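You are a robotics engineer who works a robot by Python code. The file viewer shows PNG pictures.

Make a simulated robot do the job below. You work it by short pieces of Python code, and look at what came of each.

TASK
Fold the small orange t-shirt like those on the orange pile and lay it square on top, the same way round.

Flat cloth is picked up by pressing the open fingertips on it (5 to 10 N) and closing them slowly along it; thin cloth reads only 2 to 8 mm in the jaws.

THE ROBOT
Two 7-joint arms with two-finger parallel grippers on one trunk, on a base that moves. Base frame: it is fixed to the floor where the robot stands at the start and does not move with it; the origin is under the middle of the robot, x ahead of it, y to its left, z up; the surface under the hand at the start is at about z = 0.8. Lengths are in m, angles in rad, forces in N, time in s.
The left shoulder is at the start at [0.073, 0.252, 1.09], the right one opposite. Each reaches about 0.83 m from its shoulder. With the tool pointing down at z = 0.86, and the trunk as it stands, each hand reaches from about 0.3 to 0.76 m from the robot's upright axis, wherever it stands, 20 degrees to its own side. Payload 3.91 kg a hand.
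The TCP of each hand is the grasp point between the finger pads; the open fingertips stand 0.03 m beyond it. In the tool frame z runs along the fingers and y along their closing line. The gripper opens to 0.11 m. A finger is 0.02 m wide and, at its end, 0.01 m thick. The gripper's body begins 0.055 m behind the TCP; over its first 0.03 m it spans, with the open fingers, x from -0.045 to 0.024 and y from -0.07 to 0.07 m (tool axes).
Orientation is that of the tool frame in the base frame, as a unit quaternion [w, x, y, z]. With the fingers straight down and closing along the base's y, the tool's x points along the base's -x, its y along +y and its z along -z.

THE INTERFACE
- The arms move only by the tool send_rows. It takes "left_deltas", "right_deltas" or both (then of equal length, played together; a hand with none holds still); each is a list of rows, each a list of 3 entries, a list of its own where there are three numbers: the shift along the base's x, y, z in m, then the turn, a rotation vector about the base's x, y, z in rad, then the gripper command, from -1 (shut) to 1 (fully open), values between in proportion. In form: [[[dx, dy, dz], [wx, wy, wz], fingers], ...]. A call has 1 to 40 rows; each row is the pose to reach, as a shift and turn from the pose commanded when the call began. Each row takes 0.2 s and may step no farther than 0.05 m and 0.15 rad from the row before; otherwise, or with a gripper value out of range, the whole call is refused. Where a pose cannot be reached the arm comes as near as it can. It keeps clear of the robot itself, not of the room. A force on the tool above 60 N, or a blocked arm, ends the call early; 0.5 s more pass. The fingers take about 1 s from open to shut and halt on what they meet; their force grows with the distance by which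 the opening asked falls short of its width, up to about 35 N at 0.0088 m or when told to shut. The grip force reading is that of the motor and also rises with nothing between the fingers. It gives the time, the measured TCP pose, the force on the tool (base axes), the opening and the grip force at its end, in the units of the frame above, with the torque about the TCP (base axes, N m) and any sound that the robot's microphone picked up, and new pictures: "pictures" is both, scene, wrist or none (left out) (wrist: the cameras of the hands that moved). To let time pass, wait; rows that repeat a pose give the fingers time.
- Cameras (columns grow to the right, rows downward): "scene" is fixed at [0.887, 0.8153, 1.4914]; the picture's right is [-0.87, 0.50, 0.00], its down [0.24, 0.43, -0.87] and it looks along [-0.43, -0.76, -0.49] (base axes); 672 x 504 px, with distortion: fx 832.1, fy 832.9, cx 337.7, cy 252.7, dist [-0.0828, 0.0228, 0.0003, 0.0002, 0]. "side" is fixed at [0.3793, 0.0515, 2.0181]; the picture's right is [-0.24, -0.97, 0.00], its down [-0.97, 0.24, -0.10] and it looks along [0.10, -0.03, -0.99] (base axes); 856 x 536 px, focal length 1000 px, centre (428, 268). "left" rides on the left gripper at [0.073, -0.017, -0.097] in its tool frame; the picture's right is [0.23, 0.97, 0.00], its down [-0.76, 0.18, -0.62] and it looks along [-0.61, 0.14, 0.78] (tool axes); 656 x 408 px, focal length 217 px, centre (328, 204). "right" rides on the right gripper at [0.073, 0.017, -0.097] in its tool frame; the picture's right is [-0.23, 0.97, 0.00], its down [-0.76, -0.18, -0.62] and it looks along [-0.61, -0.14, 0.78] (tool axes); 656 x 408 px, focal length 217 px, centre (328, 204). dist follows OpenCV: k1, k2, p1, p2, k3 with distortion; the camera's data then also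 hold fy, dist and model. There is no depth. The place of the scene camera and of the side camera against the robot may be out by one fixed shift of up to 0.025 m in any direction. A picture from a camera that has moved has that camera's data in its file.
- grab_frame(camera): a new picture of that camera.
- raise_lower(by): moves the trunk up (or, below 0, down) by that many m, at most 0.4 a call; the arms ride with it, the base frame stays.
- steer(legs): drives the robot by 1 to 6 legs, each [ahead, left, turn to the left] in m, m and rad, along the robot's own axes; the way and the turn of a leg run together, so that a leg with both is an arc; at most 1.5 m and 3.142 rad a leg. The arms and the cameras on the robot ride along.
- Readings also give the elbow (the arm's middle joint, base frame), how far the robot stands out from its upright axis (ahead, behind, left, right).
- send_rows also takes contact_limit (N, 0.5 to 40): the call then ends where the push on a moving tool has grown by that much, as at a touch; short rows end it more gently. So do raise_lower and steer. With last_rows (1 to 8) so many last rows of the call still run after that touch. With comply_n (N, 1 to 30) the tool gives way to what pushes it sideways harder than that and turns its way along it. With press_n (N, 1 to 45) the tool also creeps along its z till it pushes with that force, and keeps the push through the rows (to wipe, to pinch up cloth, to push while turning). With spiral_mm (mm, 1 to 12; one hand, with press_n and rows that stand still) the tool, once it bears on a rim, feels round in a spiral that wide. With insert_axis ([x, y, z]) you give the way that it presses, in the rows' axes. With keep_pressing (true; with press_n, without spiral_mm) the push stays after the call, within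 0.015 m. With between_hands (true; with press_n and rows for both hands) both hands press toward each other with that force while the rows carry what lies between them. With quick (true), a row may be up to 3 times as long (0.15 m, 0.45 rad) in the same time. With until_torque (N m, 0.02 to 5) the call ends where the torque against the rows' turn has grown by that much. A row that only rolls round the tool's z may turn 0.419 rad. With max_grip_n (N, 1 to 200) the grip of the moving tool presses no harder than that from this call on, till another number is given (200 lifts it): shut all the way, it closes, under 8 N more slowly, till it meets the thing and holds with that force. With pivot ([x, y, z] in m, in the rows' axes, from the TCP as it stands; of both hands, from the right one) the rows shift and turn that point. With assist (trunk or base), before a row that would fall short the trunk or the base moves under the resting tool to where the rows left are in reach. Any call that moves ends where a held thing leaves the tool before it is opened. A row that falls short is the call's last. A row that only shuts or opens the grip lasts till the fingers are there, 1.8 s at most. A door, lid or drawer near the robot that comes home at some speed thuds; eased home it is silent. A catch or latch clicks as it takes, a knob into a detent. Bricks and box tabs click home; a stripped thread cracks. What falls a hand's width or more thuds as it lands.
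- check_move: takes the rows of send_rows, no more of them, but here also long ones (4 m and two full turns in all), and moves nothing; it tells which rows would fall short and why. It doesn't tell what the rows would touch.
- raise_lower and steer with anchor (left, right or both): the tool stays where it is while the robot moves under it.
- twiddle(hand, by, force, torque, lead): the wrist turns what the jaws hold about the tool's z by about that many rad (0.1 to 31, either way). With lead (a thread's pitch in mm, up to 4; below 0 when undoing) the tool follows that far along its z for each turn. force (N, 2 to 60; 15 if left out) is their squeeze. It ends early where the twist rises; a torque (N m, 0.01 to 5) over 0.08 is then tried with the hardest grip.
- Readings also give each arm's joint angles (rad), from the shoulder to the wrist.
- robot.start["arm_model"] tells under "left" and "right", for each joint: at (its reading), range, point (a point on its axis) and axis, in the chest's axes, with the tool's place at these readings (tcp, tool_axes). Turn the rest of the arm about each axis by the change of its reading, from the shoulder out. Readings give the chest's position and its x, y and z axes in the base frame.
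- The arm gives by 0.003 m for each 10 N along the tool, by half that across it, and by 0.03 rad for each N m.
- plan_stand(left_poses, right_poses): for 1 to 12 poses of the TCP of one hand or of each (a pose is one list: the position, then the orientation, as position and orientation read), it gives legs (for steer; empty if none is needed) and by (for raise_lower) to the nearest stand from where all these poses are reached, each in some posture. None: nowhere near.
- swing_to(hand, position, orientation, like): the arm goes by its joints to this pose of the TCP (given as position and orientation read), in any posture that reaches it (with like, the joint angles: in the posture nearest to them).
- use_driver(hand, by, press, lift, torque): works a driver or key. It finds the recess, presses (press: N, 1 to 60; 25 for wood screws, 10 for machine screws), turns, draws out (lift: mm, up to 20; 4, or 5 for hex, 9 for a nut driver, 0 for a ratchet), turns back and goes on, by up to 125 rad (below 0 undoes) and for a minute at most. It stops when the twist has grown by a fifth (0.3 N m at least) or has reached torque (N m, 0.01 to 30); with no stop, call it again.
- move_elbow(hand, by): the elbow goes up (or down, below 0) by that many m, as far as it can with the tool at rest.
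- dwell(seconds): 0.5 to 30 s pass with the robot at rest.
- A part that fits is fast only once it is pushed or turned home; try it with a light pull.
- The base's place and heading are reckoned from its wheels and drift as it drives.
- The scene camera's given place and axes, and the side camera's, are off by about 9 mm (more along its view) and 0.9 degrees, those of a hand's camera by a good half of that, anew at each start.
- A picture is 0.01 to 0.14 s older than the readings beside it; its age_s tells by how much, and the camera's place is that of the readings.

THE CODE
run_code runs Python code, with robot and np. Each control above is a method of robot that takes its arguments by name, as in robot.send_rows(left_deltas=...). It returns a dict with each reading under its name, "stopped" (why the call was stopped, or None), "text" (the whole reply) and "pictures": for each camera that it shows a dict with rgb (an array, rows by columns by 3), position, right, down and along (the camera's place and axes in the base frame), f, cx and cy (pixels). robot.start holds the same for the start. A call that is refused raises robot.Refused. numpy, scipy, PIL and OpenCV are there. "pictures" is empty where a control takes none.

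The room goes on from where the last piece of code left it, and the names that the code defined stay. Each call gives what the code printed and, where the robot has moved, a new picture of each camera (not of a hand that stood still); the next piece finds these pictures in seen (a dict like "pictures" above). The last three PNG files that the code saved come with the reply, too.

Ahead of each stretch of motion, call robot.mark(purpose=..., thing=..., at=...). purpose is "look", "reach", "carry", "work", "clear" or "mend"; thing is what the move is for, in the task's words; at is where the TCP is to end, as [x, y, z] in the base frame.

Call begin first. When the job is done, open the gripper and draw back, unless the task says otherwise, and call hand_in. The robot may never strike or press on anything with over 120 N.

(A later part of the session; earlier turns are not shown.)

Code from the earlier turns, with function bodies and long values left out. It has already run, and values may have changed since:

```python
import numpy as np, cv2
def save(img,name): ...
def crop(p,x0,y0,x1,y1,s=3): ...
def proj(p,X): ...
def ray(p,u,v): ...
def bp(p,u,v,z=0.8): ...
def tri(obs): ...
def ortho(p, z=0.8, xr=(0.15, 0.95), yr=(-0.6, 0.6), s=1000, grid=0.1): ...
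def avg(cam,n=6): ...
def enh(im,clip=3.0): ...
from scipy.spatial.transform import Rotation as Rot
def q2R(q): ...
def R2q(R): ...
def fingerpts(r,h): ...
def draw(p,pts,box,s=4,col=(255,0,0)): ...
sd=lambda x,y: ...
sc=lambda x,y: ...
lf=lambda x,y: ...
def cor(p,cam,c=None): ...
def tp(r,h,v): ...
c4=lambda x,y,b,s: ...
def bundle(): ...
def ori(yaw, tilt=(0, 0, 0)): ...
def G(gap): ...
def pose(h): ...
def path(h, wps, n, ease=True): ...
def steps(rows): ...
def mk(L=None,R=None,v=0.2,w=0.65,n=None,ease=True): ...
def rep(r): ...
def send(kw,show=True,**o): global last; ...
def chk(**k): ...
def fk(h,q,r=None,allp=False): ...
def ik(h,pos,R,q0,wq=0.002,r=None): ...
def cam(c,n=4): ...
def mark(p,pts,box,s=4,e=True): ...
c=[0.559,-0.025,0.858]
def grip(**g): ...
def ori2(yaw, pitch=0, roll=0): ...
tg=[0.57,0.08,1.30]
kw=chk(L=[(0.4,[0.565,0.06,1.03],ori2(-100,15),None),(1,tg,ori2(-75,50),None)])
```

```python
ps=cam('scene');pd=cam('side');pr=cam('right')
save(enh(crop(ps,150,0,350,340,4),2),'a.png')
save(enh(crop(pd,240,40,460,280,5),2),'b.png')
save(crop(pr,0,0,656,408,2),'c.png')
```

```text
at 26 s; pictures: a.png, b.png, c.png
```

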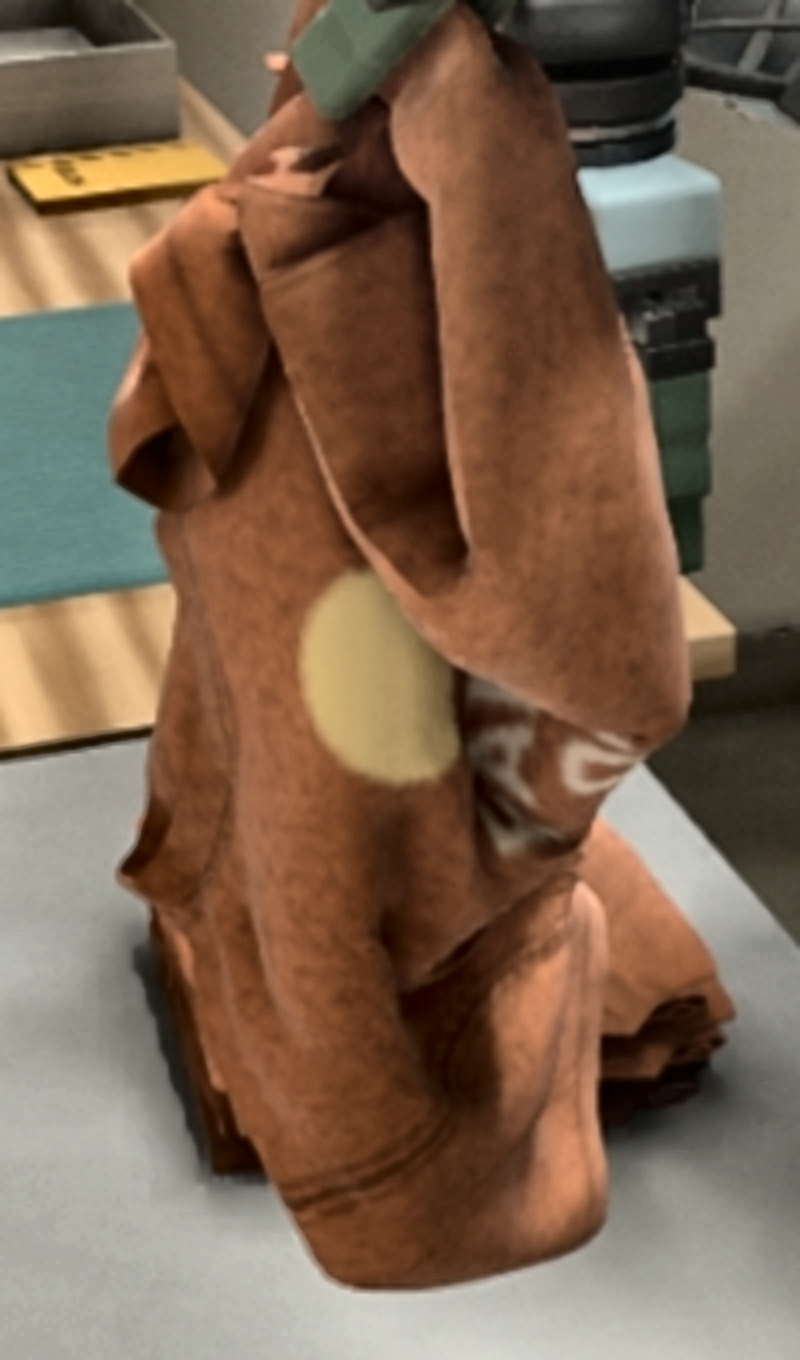

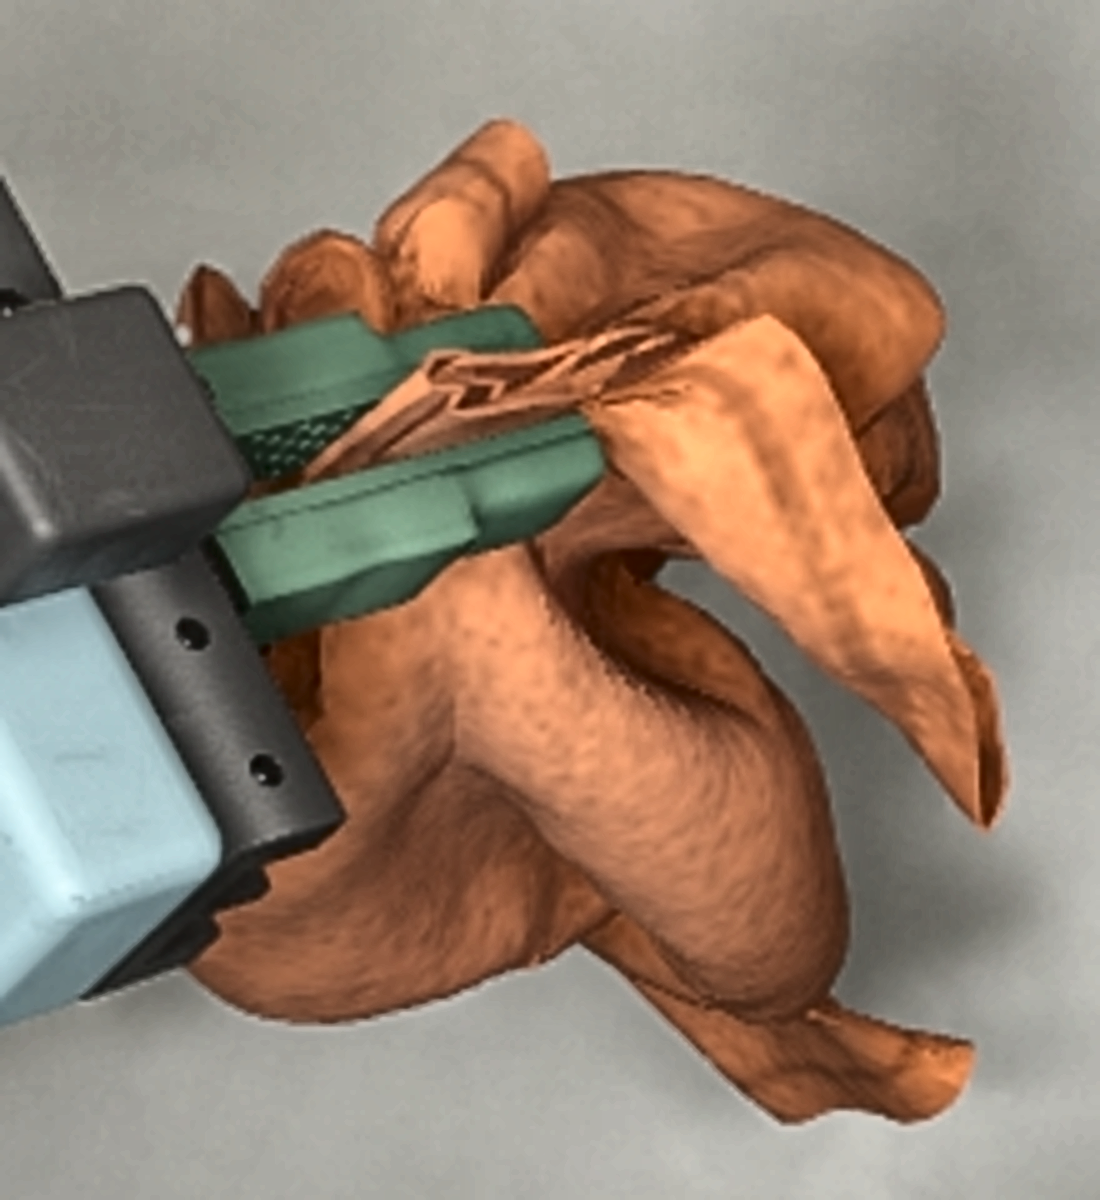

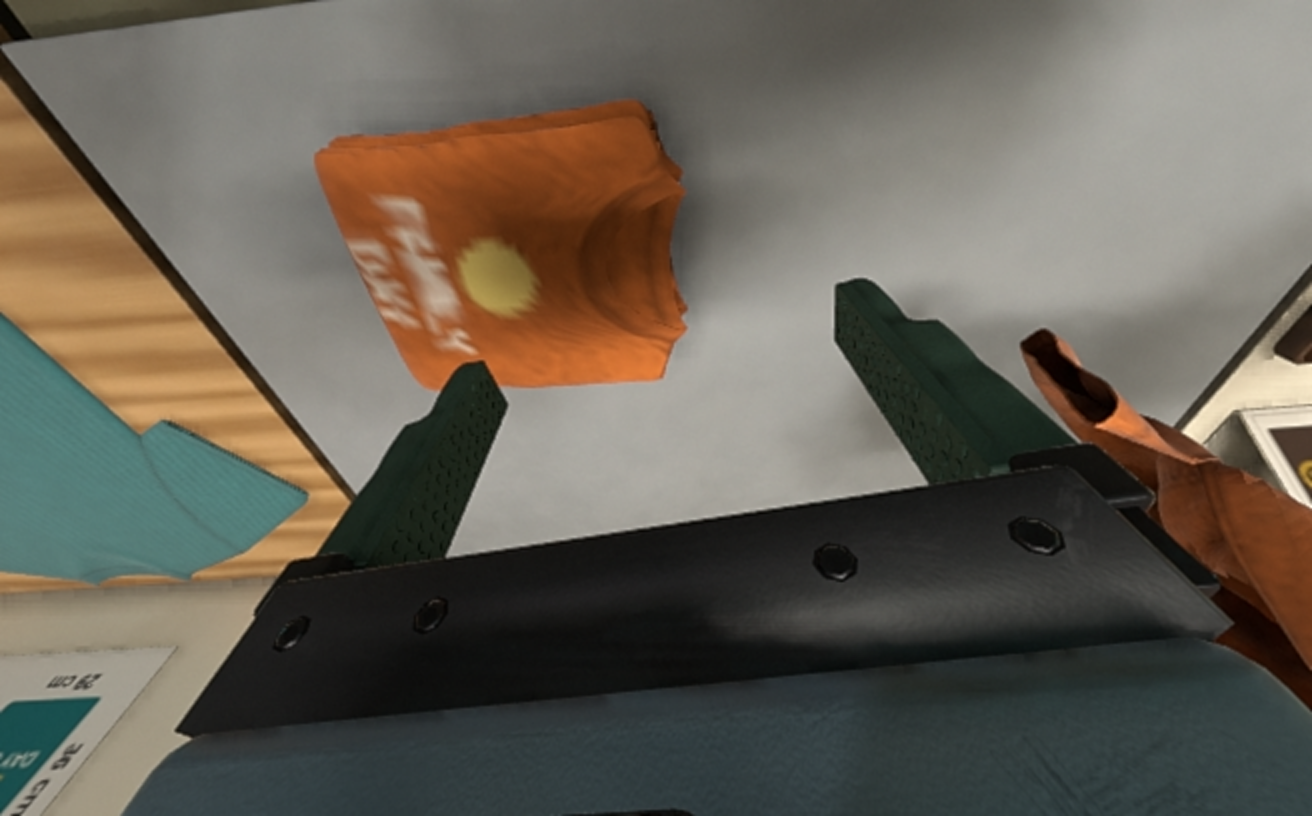

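```python
print(tri([(ps,150+125/4,0+878/4),(pd,240+200/5,40+265/5)]))
for u,v in[(255,321),(222,300),(300,300)]:
    d=ray(ps,u,v);print([ (ps['position']+d*(y-ps['position'][1])/d[1]).round(3) for y in(0.0,0.05,0.1)])
tg=[0.53,0.26,0.85]
kw=chk(L=[(0.3,[0.54,0.01,1.17],ori2(-80,45),None),(0.65,[0.535,0.11,0.99],ori2(-85,40),None),(1,tg,ori2(-85,35),None)],v=0.18)
```

```text
(array([0.67149873, 0.11747994, 1.10951421]), [array([2.3, 0.4]), array([ 0.4, -2.5])])
[array([0.554, 0.   , 0.879]), array([0.575, 0.05 , 0.916]), array([0.595, 0.1  , 0.953])]
[array([0.597, 0.   , 0.925]), array([0.615, 0.05 , 0.959]), array([0.633, 0.1  , 0.993])]
[array([ 0.489, -0.   ,  0.89 ]), array([0.513, 0.05 , 0.926]), array([0.538, 0.1  , 0.962])]
23 rows: every row is in reach
at 26 s; pictures: scene, side
```

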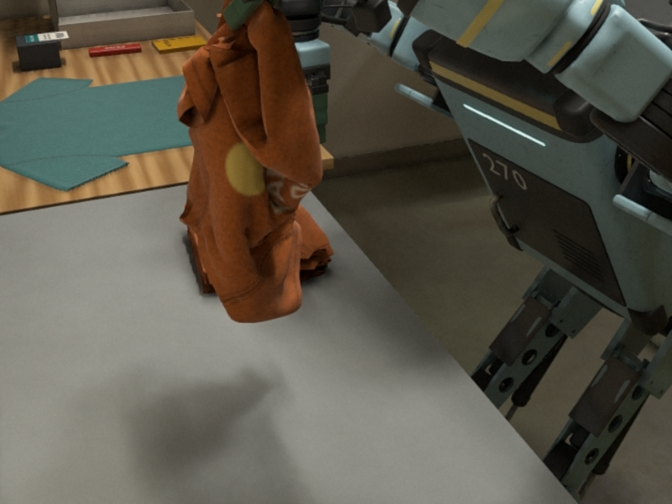

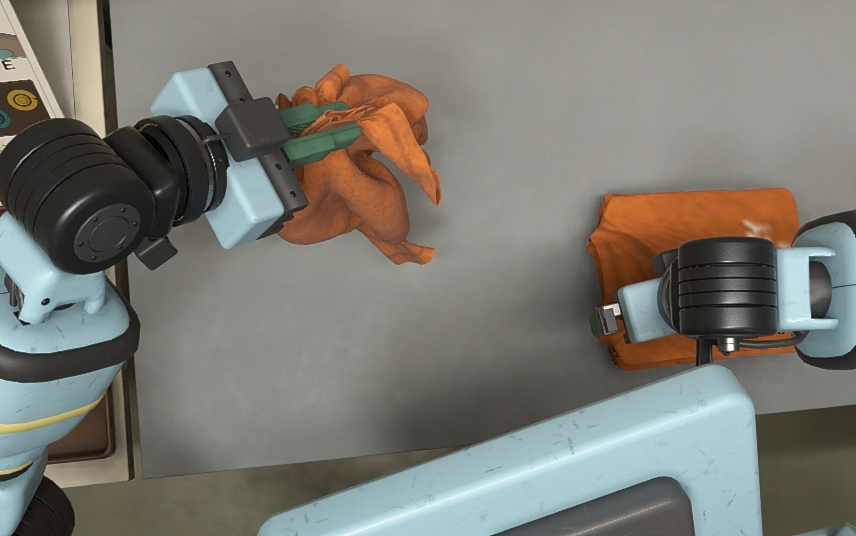

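```python
robot.mark(purpose='work',thing='small orange t-shirt (spread it on the table)',at=tg)
r=send(kw)
```

```text
t 31.5 stopped None
left [0.5299 0.2601 0.8511] F [0.2, -1.0, 3.0] gap 0.008 gf 20.5 q [2.0, 1.056, -1.684, 1.689, 2.033, -1.004, -1.042]
right [ 0.3929 -0.184   1.081 ] F [0.2, -0.1, -0.1] gap 0.11 gf 0.1 q [2.616, 0.801, -1.569, 2.091, -1.08, 1.71, -1.815]
["left joints allow a turn about the tool's z of: [1.92, -4.363]"]
at 32 s; pictures: scene, left, side
```

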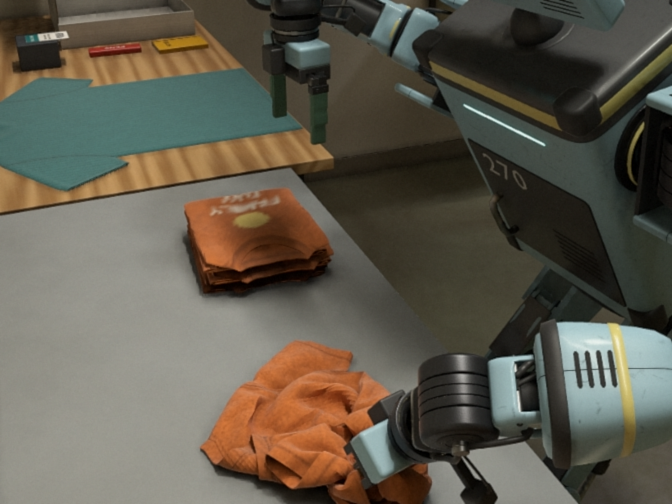

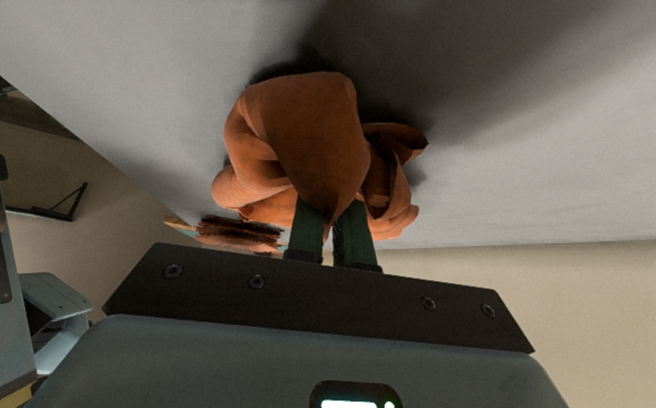

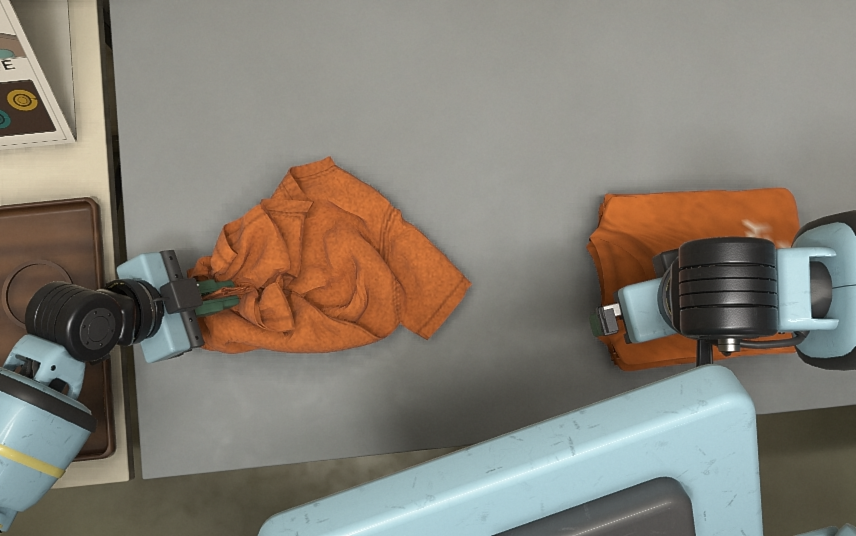

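```python
ps=cam('scene');pd=cam('side');pl=cam('left')
save(enh(crop(ps,190,325,450,504,5),2),'a.png')
save(enh(crop(pd,170,140,490,370,4),2),'b.png')
save(enh(crop(pl,200,50,450,260,5),2),'c.png')
```

```text
at 32 s; pictures: a.png, b.png, c.png
```

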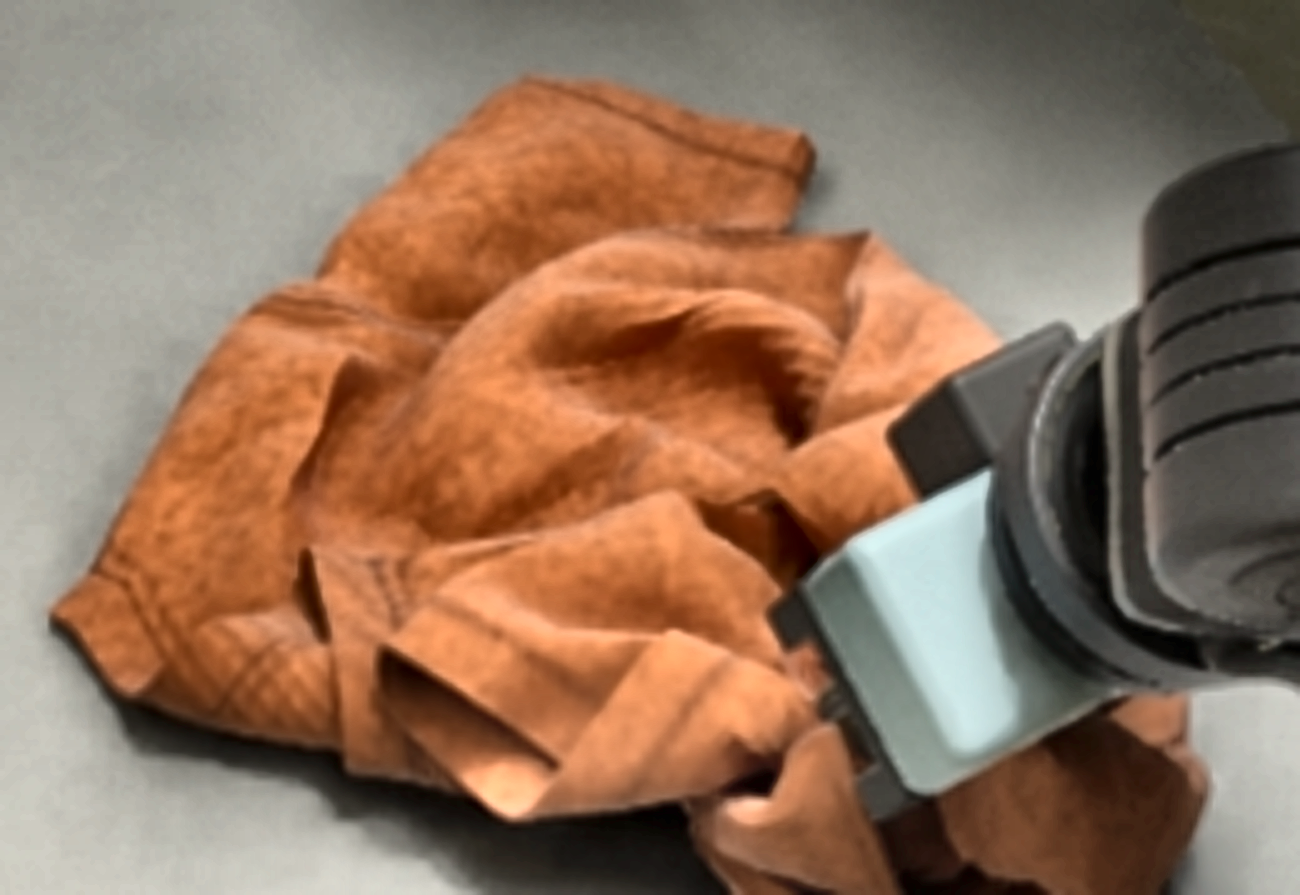

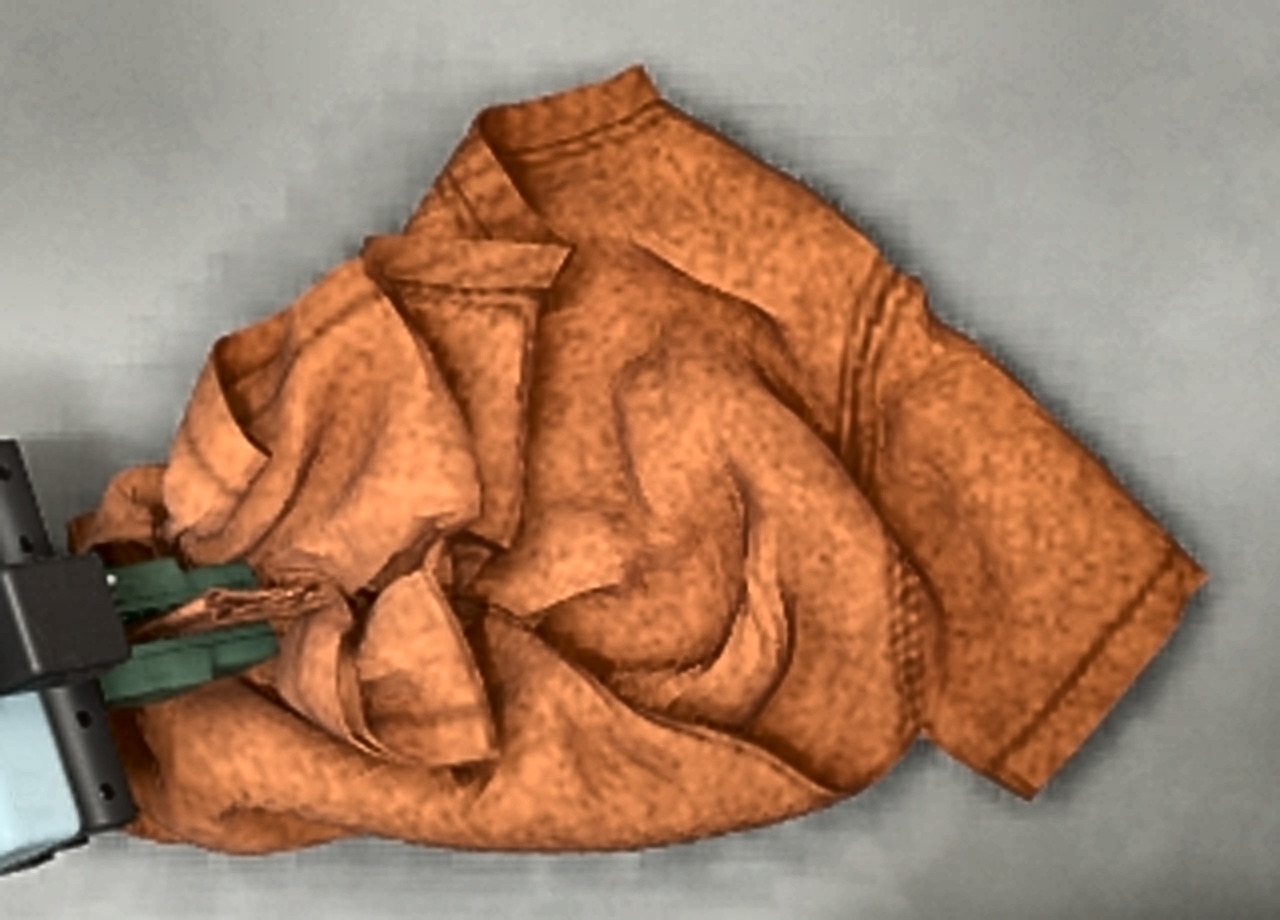

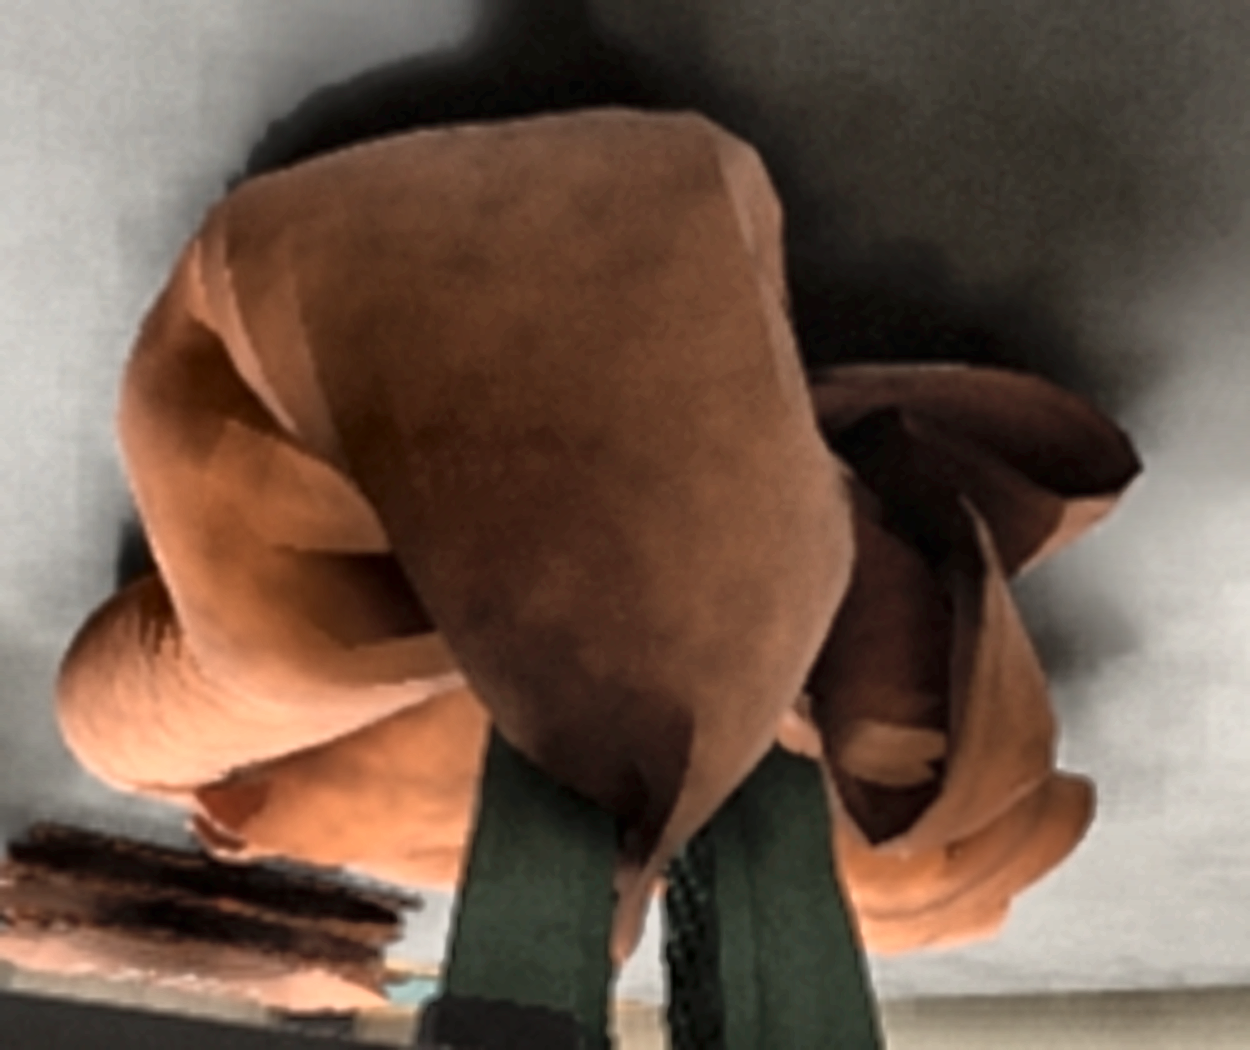

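```python
tg=[0.52,0.29,0.99]
robot.mark(purpose='clear',thing='small orange t-shirt',at=tg)
r=send(grip(left=G(.045)),show=False)
kw=mk(L=[(0.45,[0.527,0.29,0.92],ori2(-75,28),None),(1,tg,ori2(-45,10),None)],v=0.2)
r=send(kw)
ps=cam('scene');pd=cam('side');pl=cam('left')
save(enh(crop(ps,190,325,450,504,5),2),'a.png')
save(enh(crop(pd,170,140,490,370,4),2),'b.png')
```

```text
t 35.4 stopped None
left [0.5205 0.2901 0.9904] F [0.1, -0.1, -0.1] gap 0.045 gf 0.0 q [2.442, 1.005, -1.747, 1.831, 1.772, -1.457, 0.031]
right [ 0.3931 -0.1838  1.081 ] F [-0.1, -0.1, 0.3] gap 0.11 gf 0.0 q [2.616, 0.801, -1.567, 2.091, -1.079, 1.71, -1.815]
["left joints allow a turn about the tool's z of: [2.967, -2.967]"]
at 35 s; pictures: scene, left, side, a.png, b.png
```

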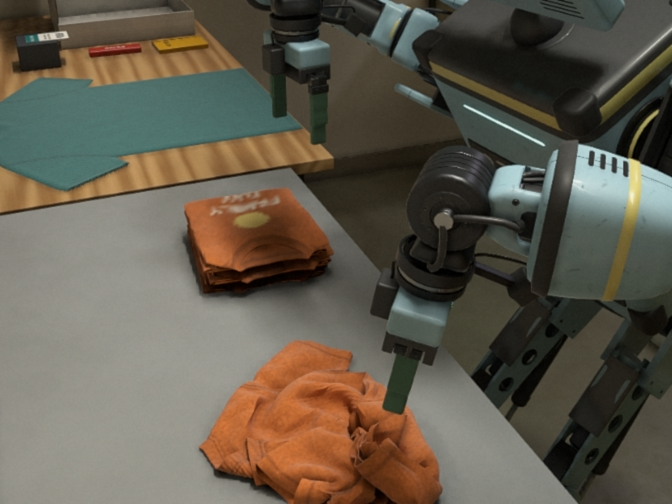

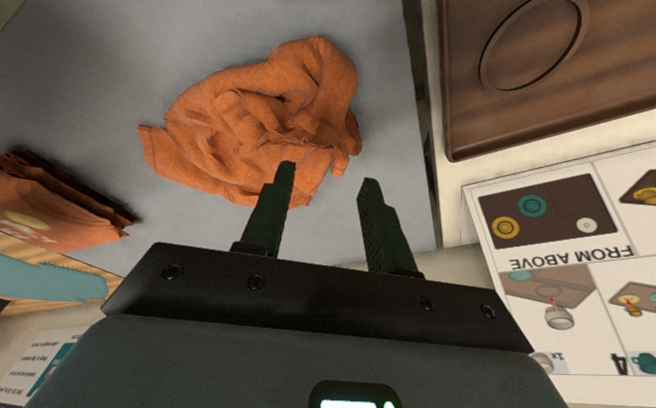

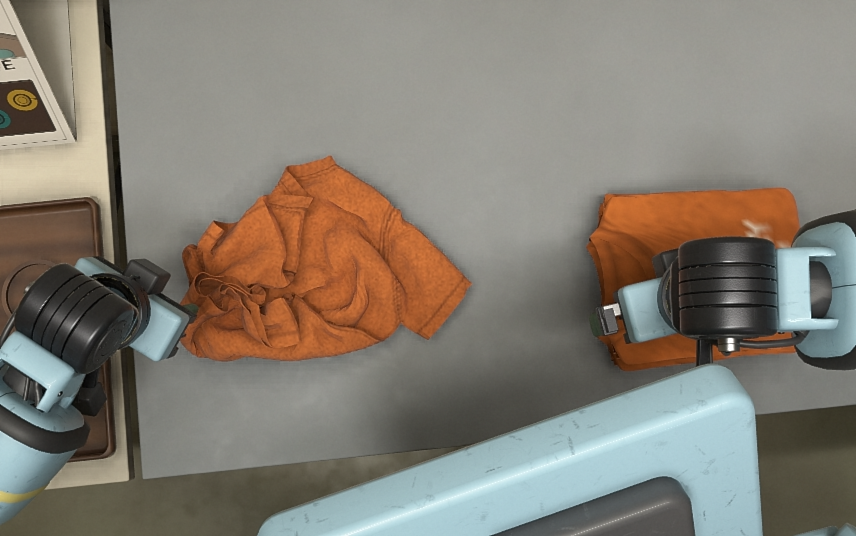

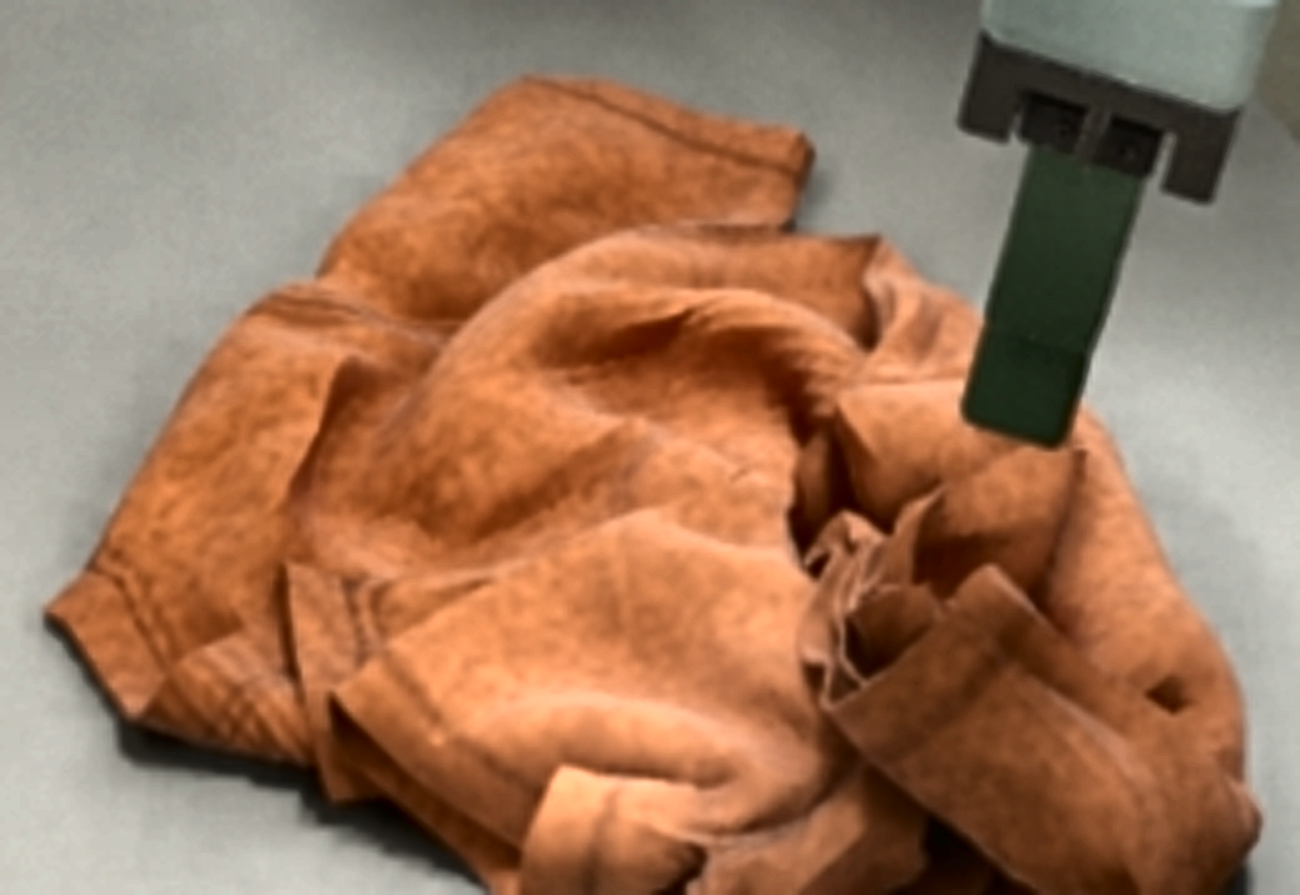

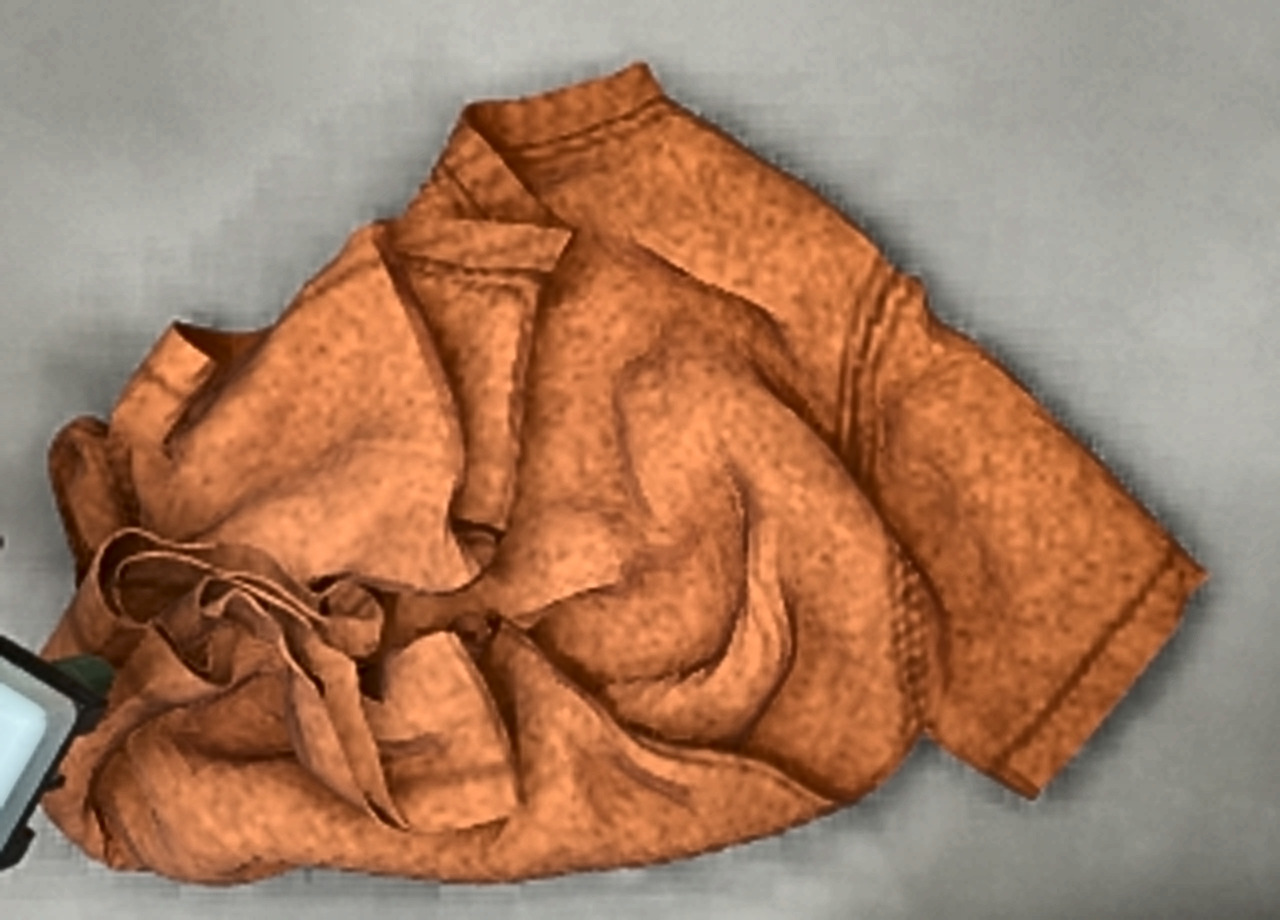

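```python
save(enh(crop(pl,130,25,380,220,5),2),'a.png')
D=lambda x,y:(170+x/4-.5,140+y/4-.5); C=lambda x,y:(190+x/5-.5,325+y/5-.5)
F={'colL':(D(572,232),C(288,563)),'colR':(D(642,63),C(47,612)),'slvR1':(D(1207,575),C(527,75)),'slvR2':(D(1032,798),C(808,135)),'slvLtip':(D(383,222),C(332,695)),'shLfold':(D(478,575),C(650,508)),'colfold':(D(468,105),C(135,718)),'shLneck':(D(548,275),C(362,580)),'shR':(D(905,275),C(312,280))}
FX={}
for k,(a,b) in F.items():
    X,e=tri([(pd,*a),(ps,*b)]);FX[k]=X;print(k,X.round(3),e)
save(mark(pl,list(FX.values()),(130,25,380,220),5),'b.png')
save(enh(crop(pd,240,170,350,310,9),3),'c.png')
```

```text
colL [0.627 0.129 0.815] [array([ 0.1, -0.2]), array([0.2, 0. ])]
colR [0.677 0.097 0.796] [array([ 0. , -0.1]), array([0.1, 0. ])]
slvR1 [ 0.481 -0.035  0.802] [array([ 0.1, -0.3]), array([0.3, 0. ])]
slvR2 [0.428 0.033 0.805] [array([ 0.3, -0.8]), array([0.8, 0. ])]
slvLtip [0.641 0.183 0.825] [array([-0.1,  0.4]), array([-0.4, -0. ])]
shLfold [0.54  0.173 0.827] [array([ 2.9, -9.5]), array([10.1,  0.5])]
colfold [0.675 0.151 0.807] [array([ 0.2, -0.7]), array([0.7, 0.1])]
shLneck [0.615 0.14  0.813] [array([-0.3,  1.1]), array([-1.2, -0.1])]
shR [0.585 0.036 0.82 ] [array([-1.1,  4.2]), array([-4.1, -0.5])]
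at 35 s; pictures: a.png, b.png, c.png
```

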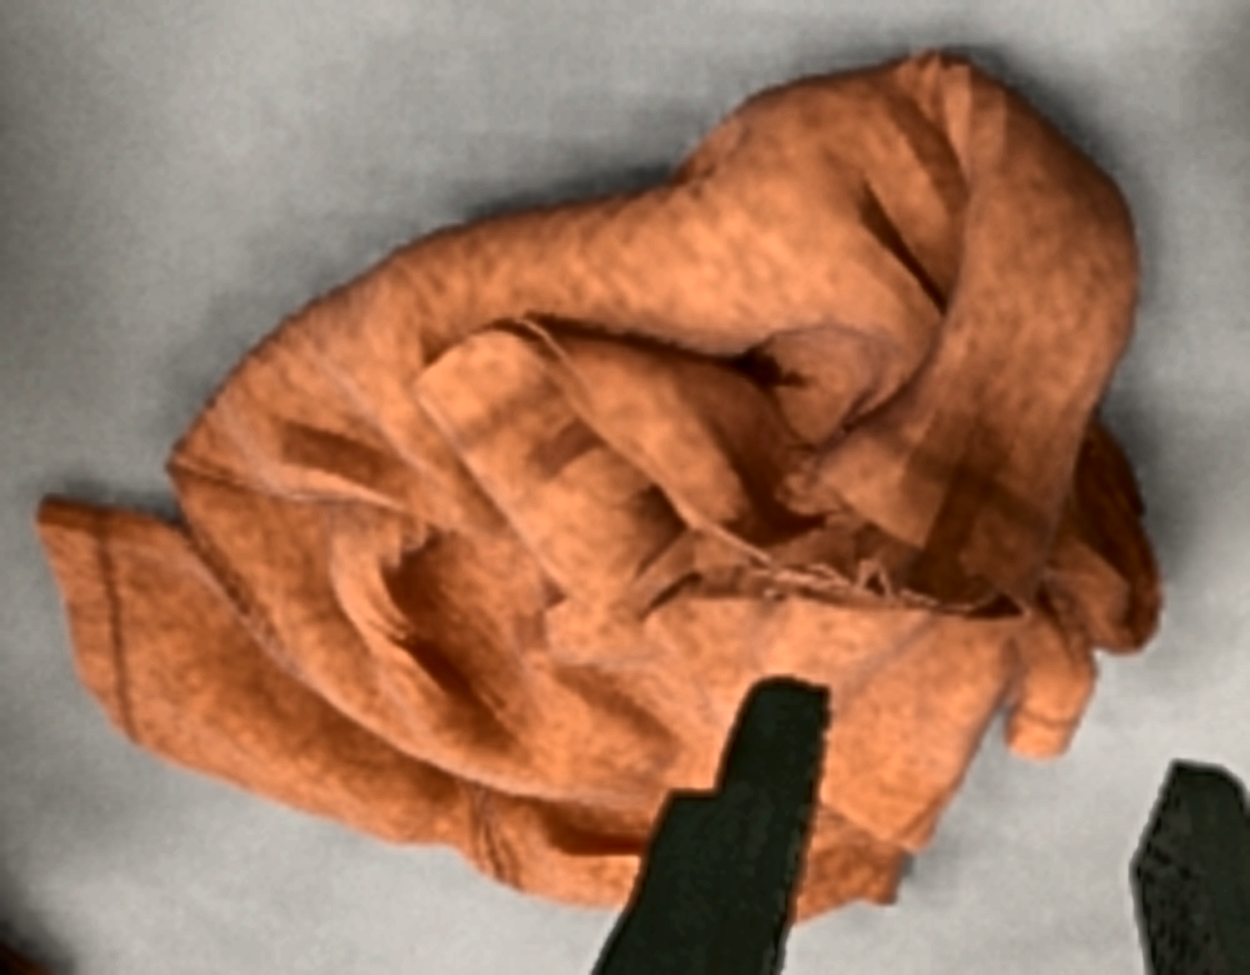

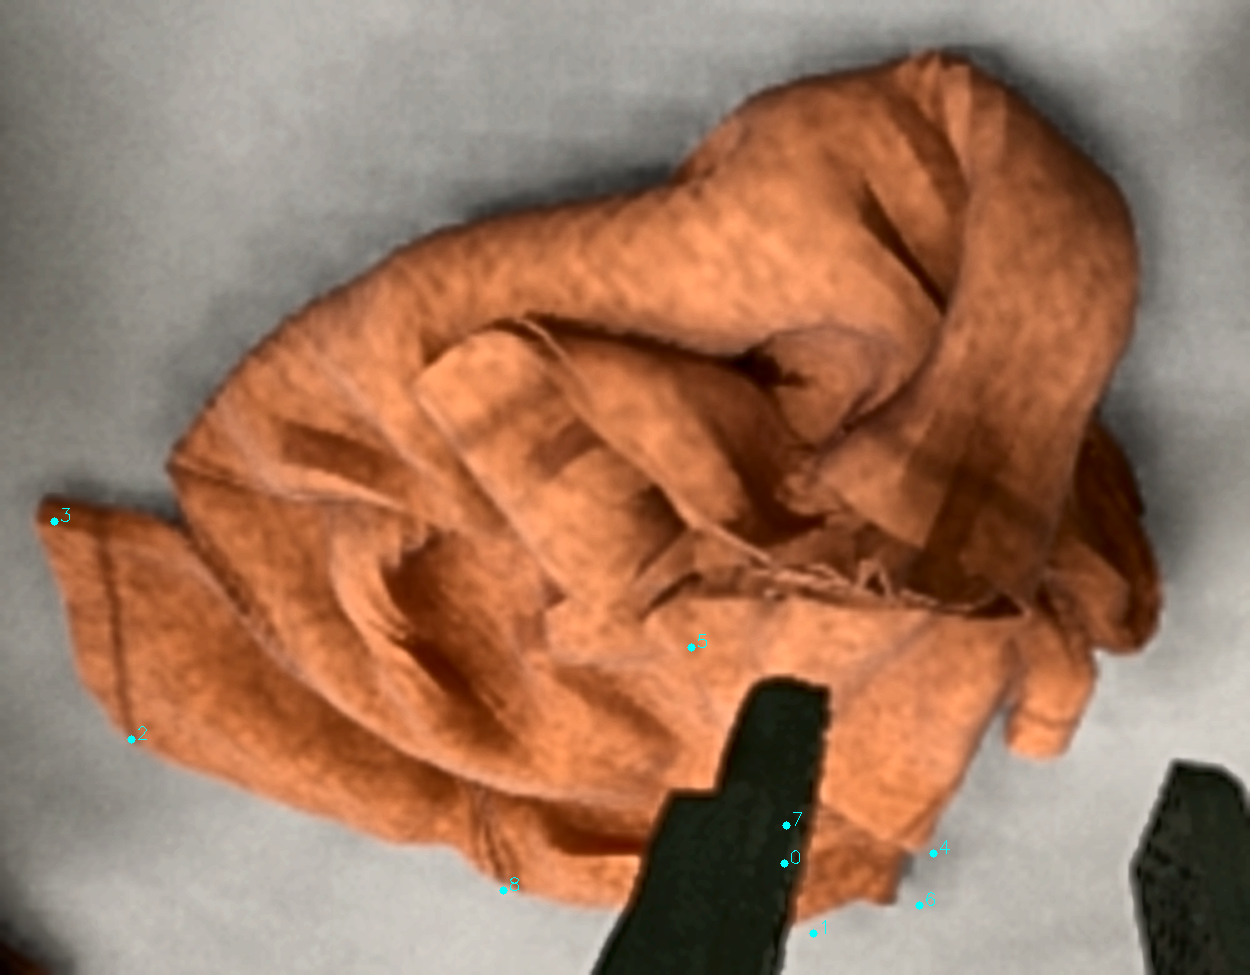

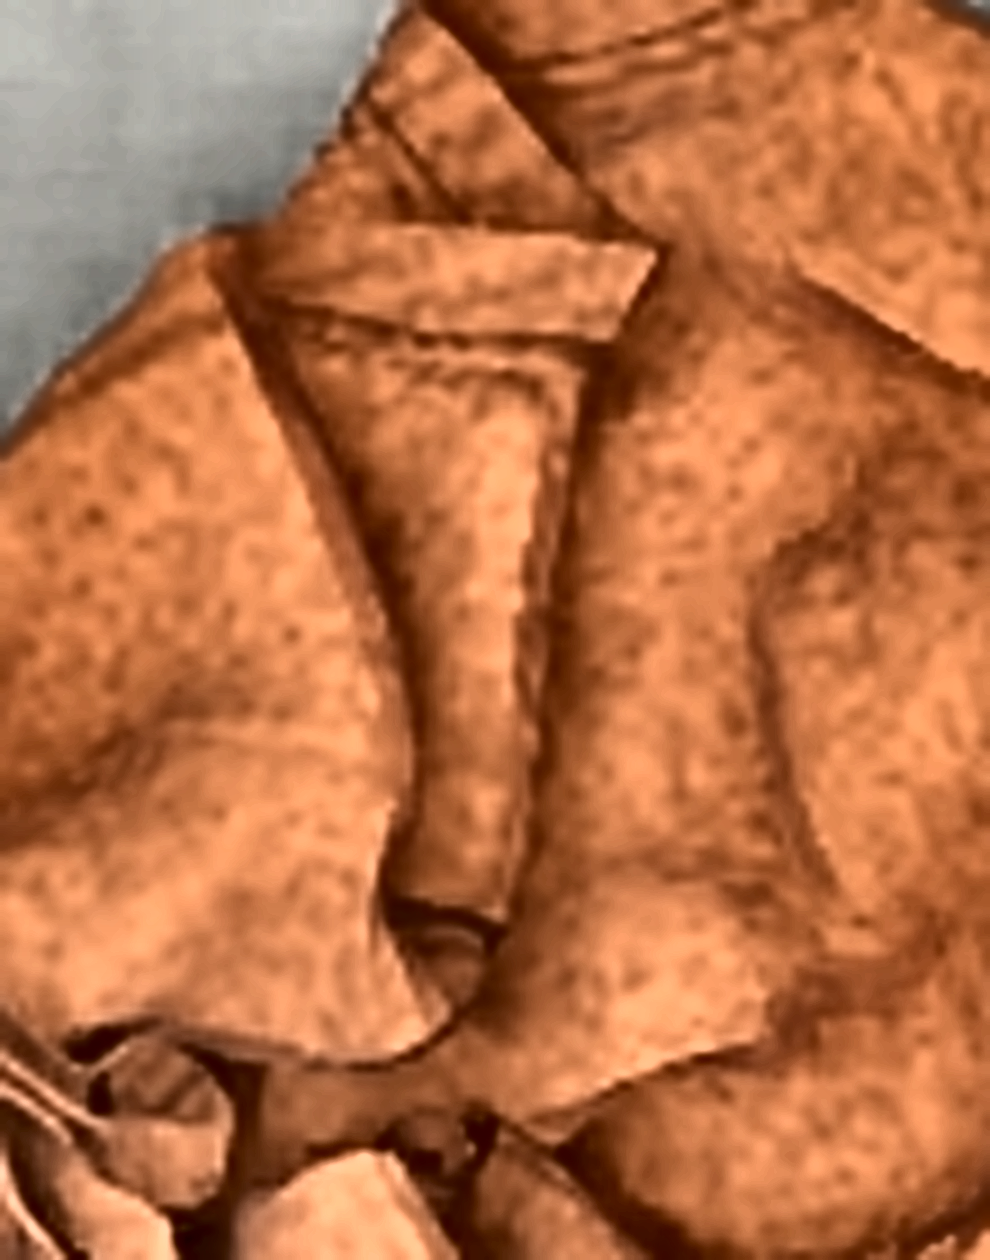

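```python
def epi(pa,uvs,pb,box,s,zs=np.arange(0.80,0.881,0.01)):
    im=enh(crop(pb,*box,s),2.5).copy()
    for j,(u,v) in enumerate(uvs):
        for i,z in enumerate(zs):
            a=proj(pb,bp(pa,u,v,z));c=(int((a[0]+.5-box[0])*s),int((a[1]+.5-box[1])*s))
            cv2.circle(im,c,3,(0,255,255) if i%2==0 else (0,0,255),-1)
            if i%2==0: cv2.putText(im,'%d'%round((z-.8)*100),(c[0]-4,c[1]-6),0,0.45,(255,255,255),1)
        cv2.putText(im,chr(65+j),(c[0]-22,c[1]+5),0,0.6,(255,255,0),2)
    return im
uvs=[C(430,605),C(520,560),C(590,528),C(650,508),C(790,555),C(345,355),C(420,385),C(635,420),C(255,305)]
save(epi(ps,uvs,pd,(220,160,420,320),6),'a.png')
im=enh(crop(ps,230,370,370,504,8),2.5).copy()
for j,(u,v) in enumerate(uvs):
    c=(int((u+.5-230)*8),int((v+.5-370)*8));cv2.circle(im,c,3,(0,255,255),-1);cv2.putText(im,chr(65+j),(c[0]+5,c[1]),0,0.6,(255,255,0),2)
save(im,'b.png')
```

```text
at 35 s; pictures: a.png, b.png
```

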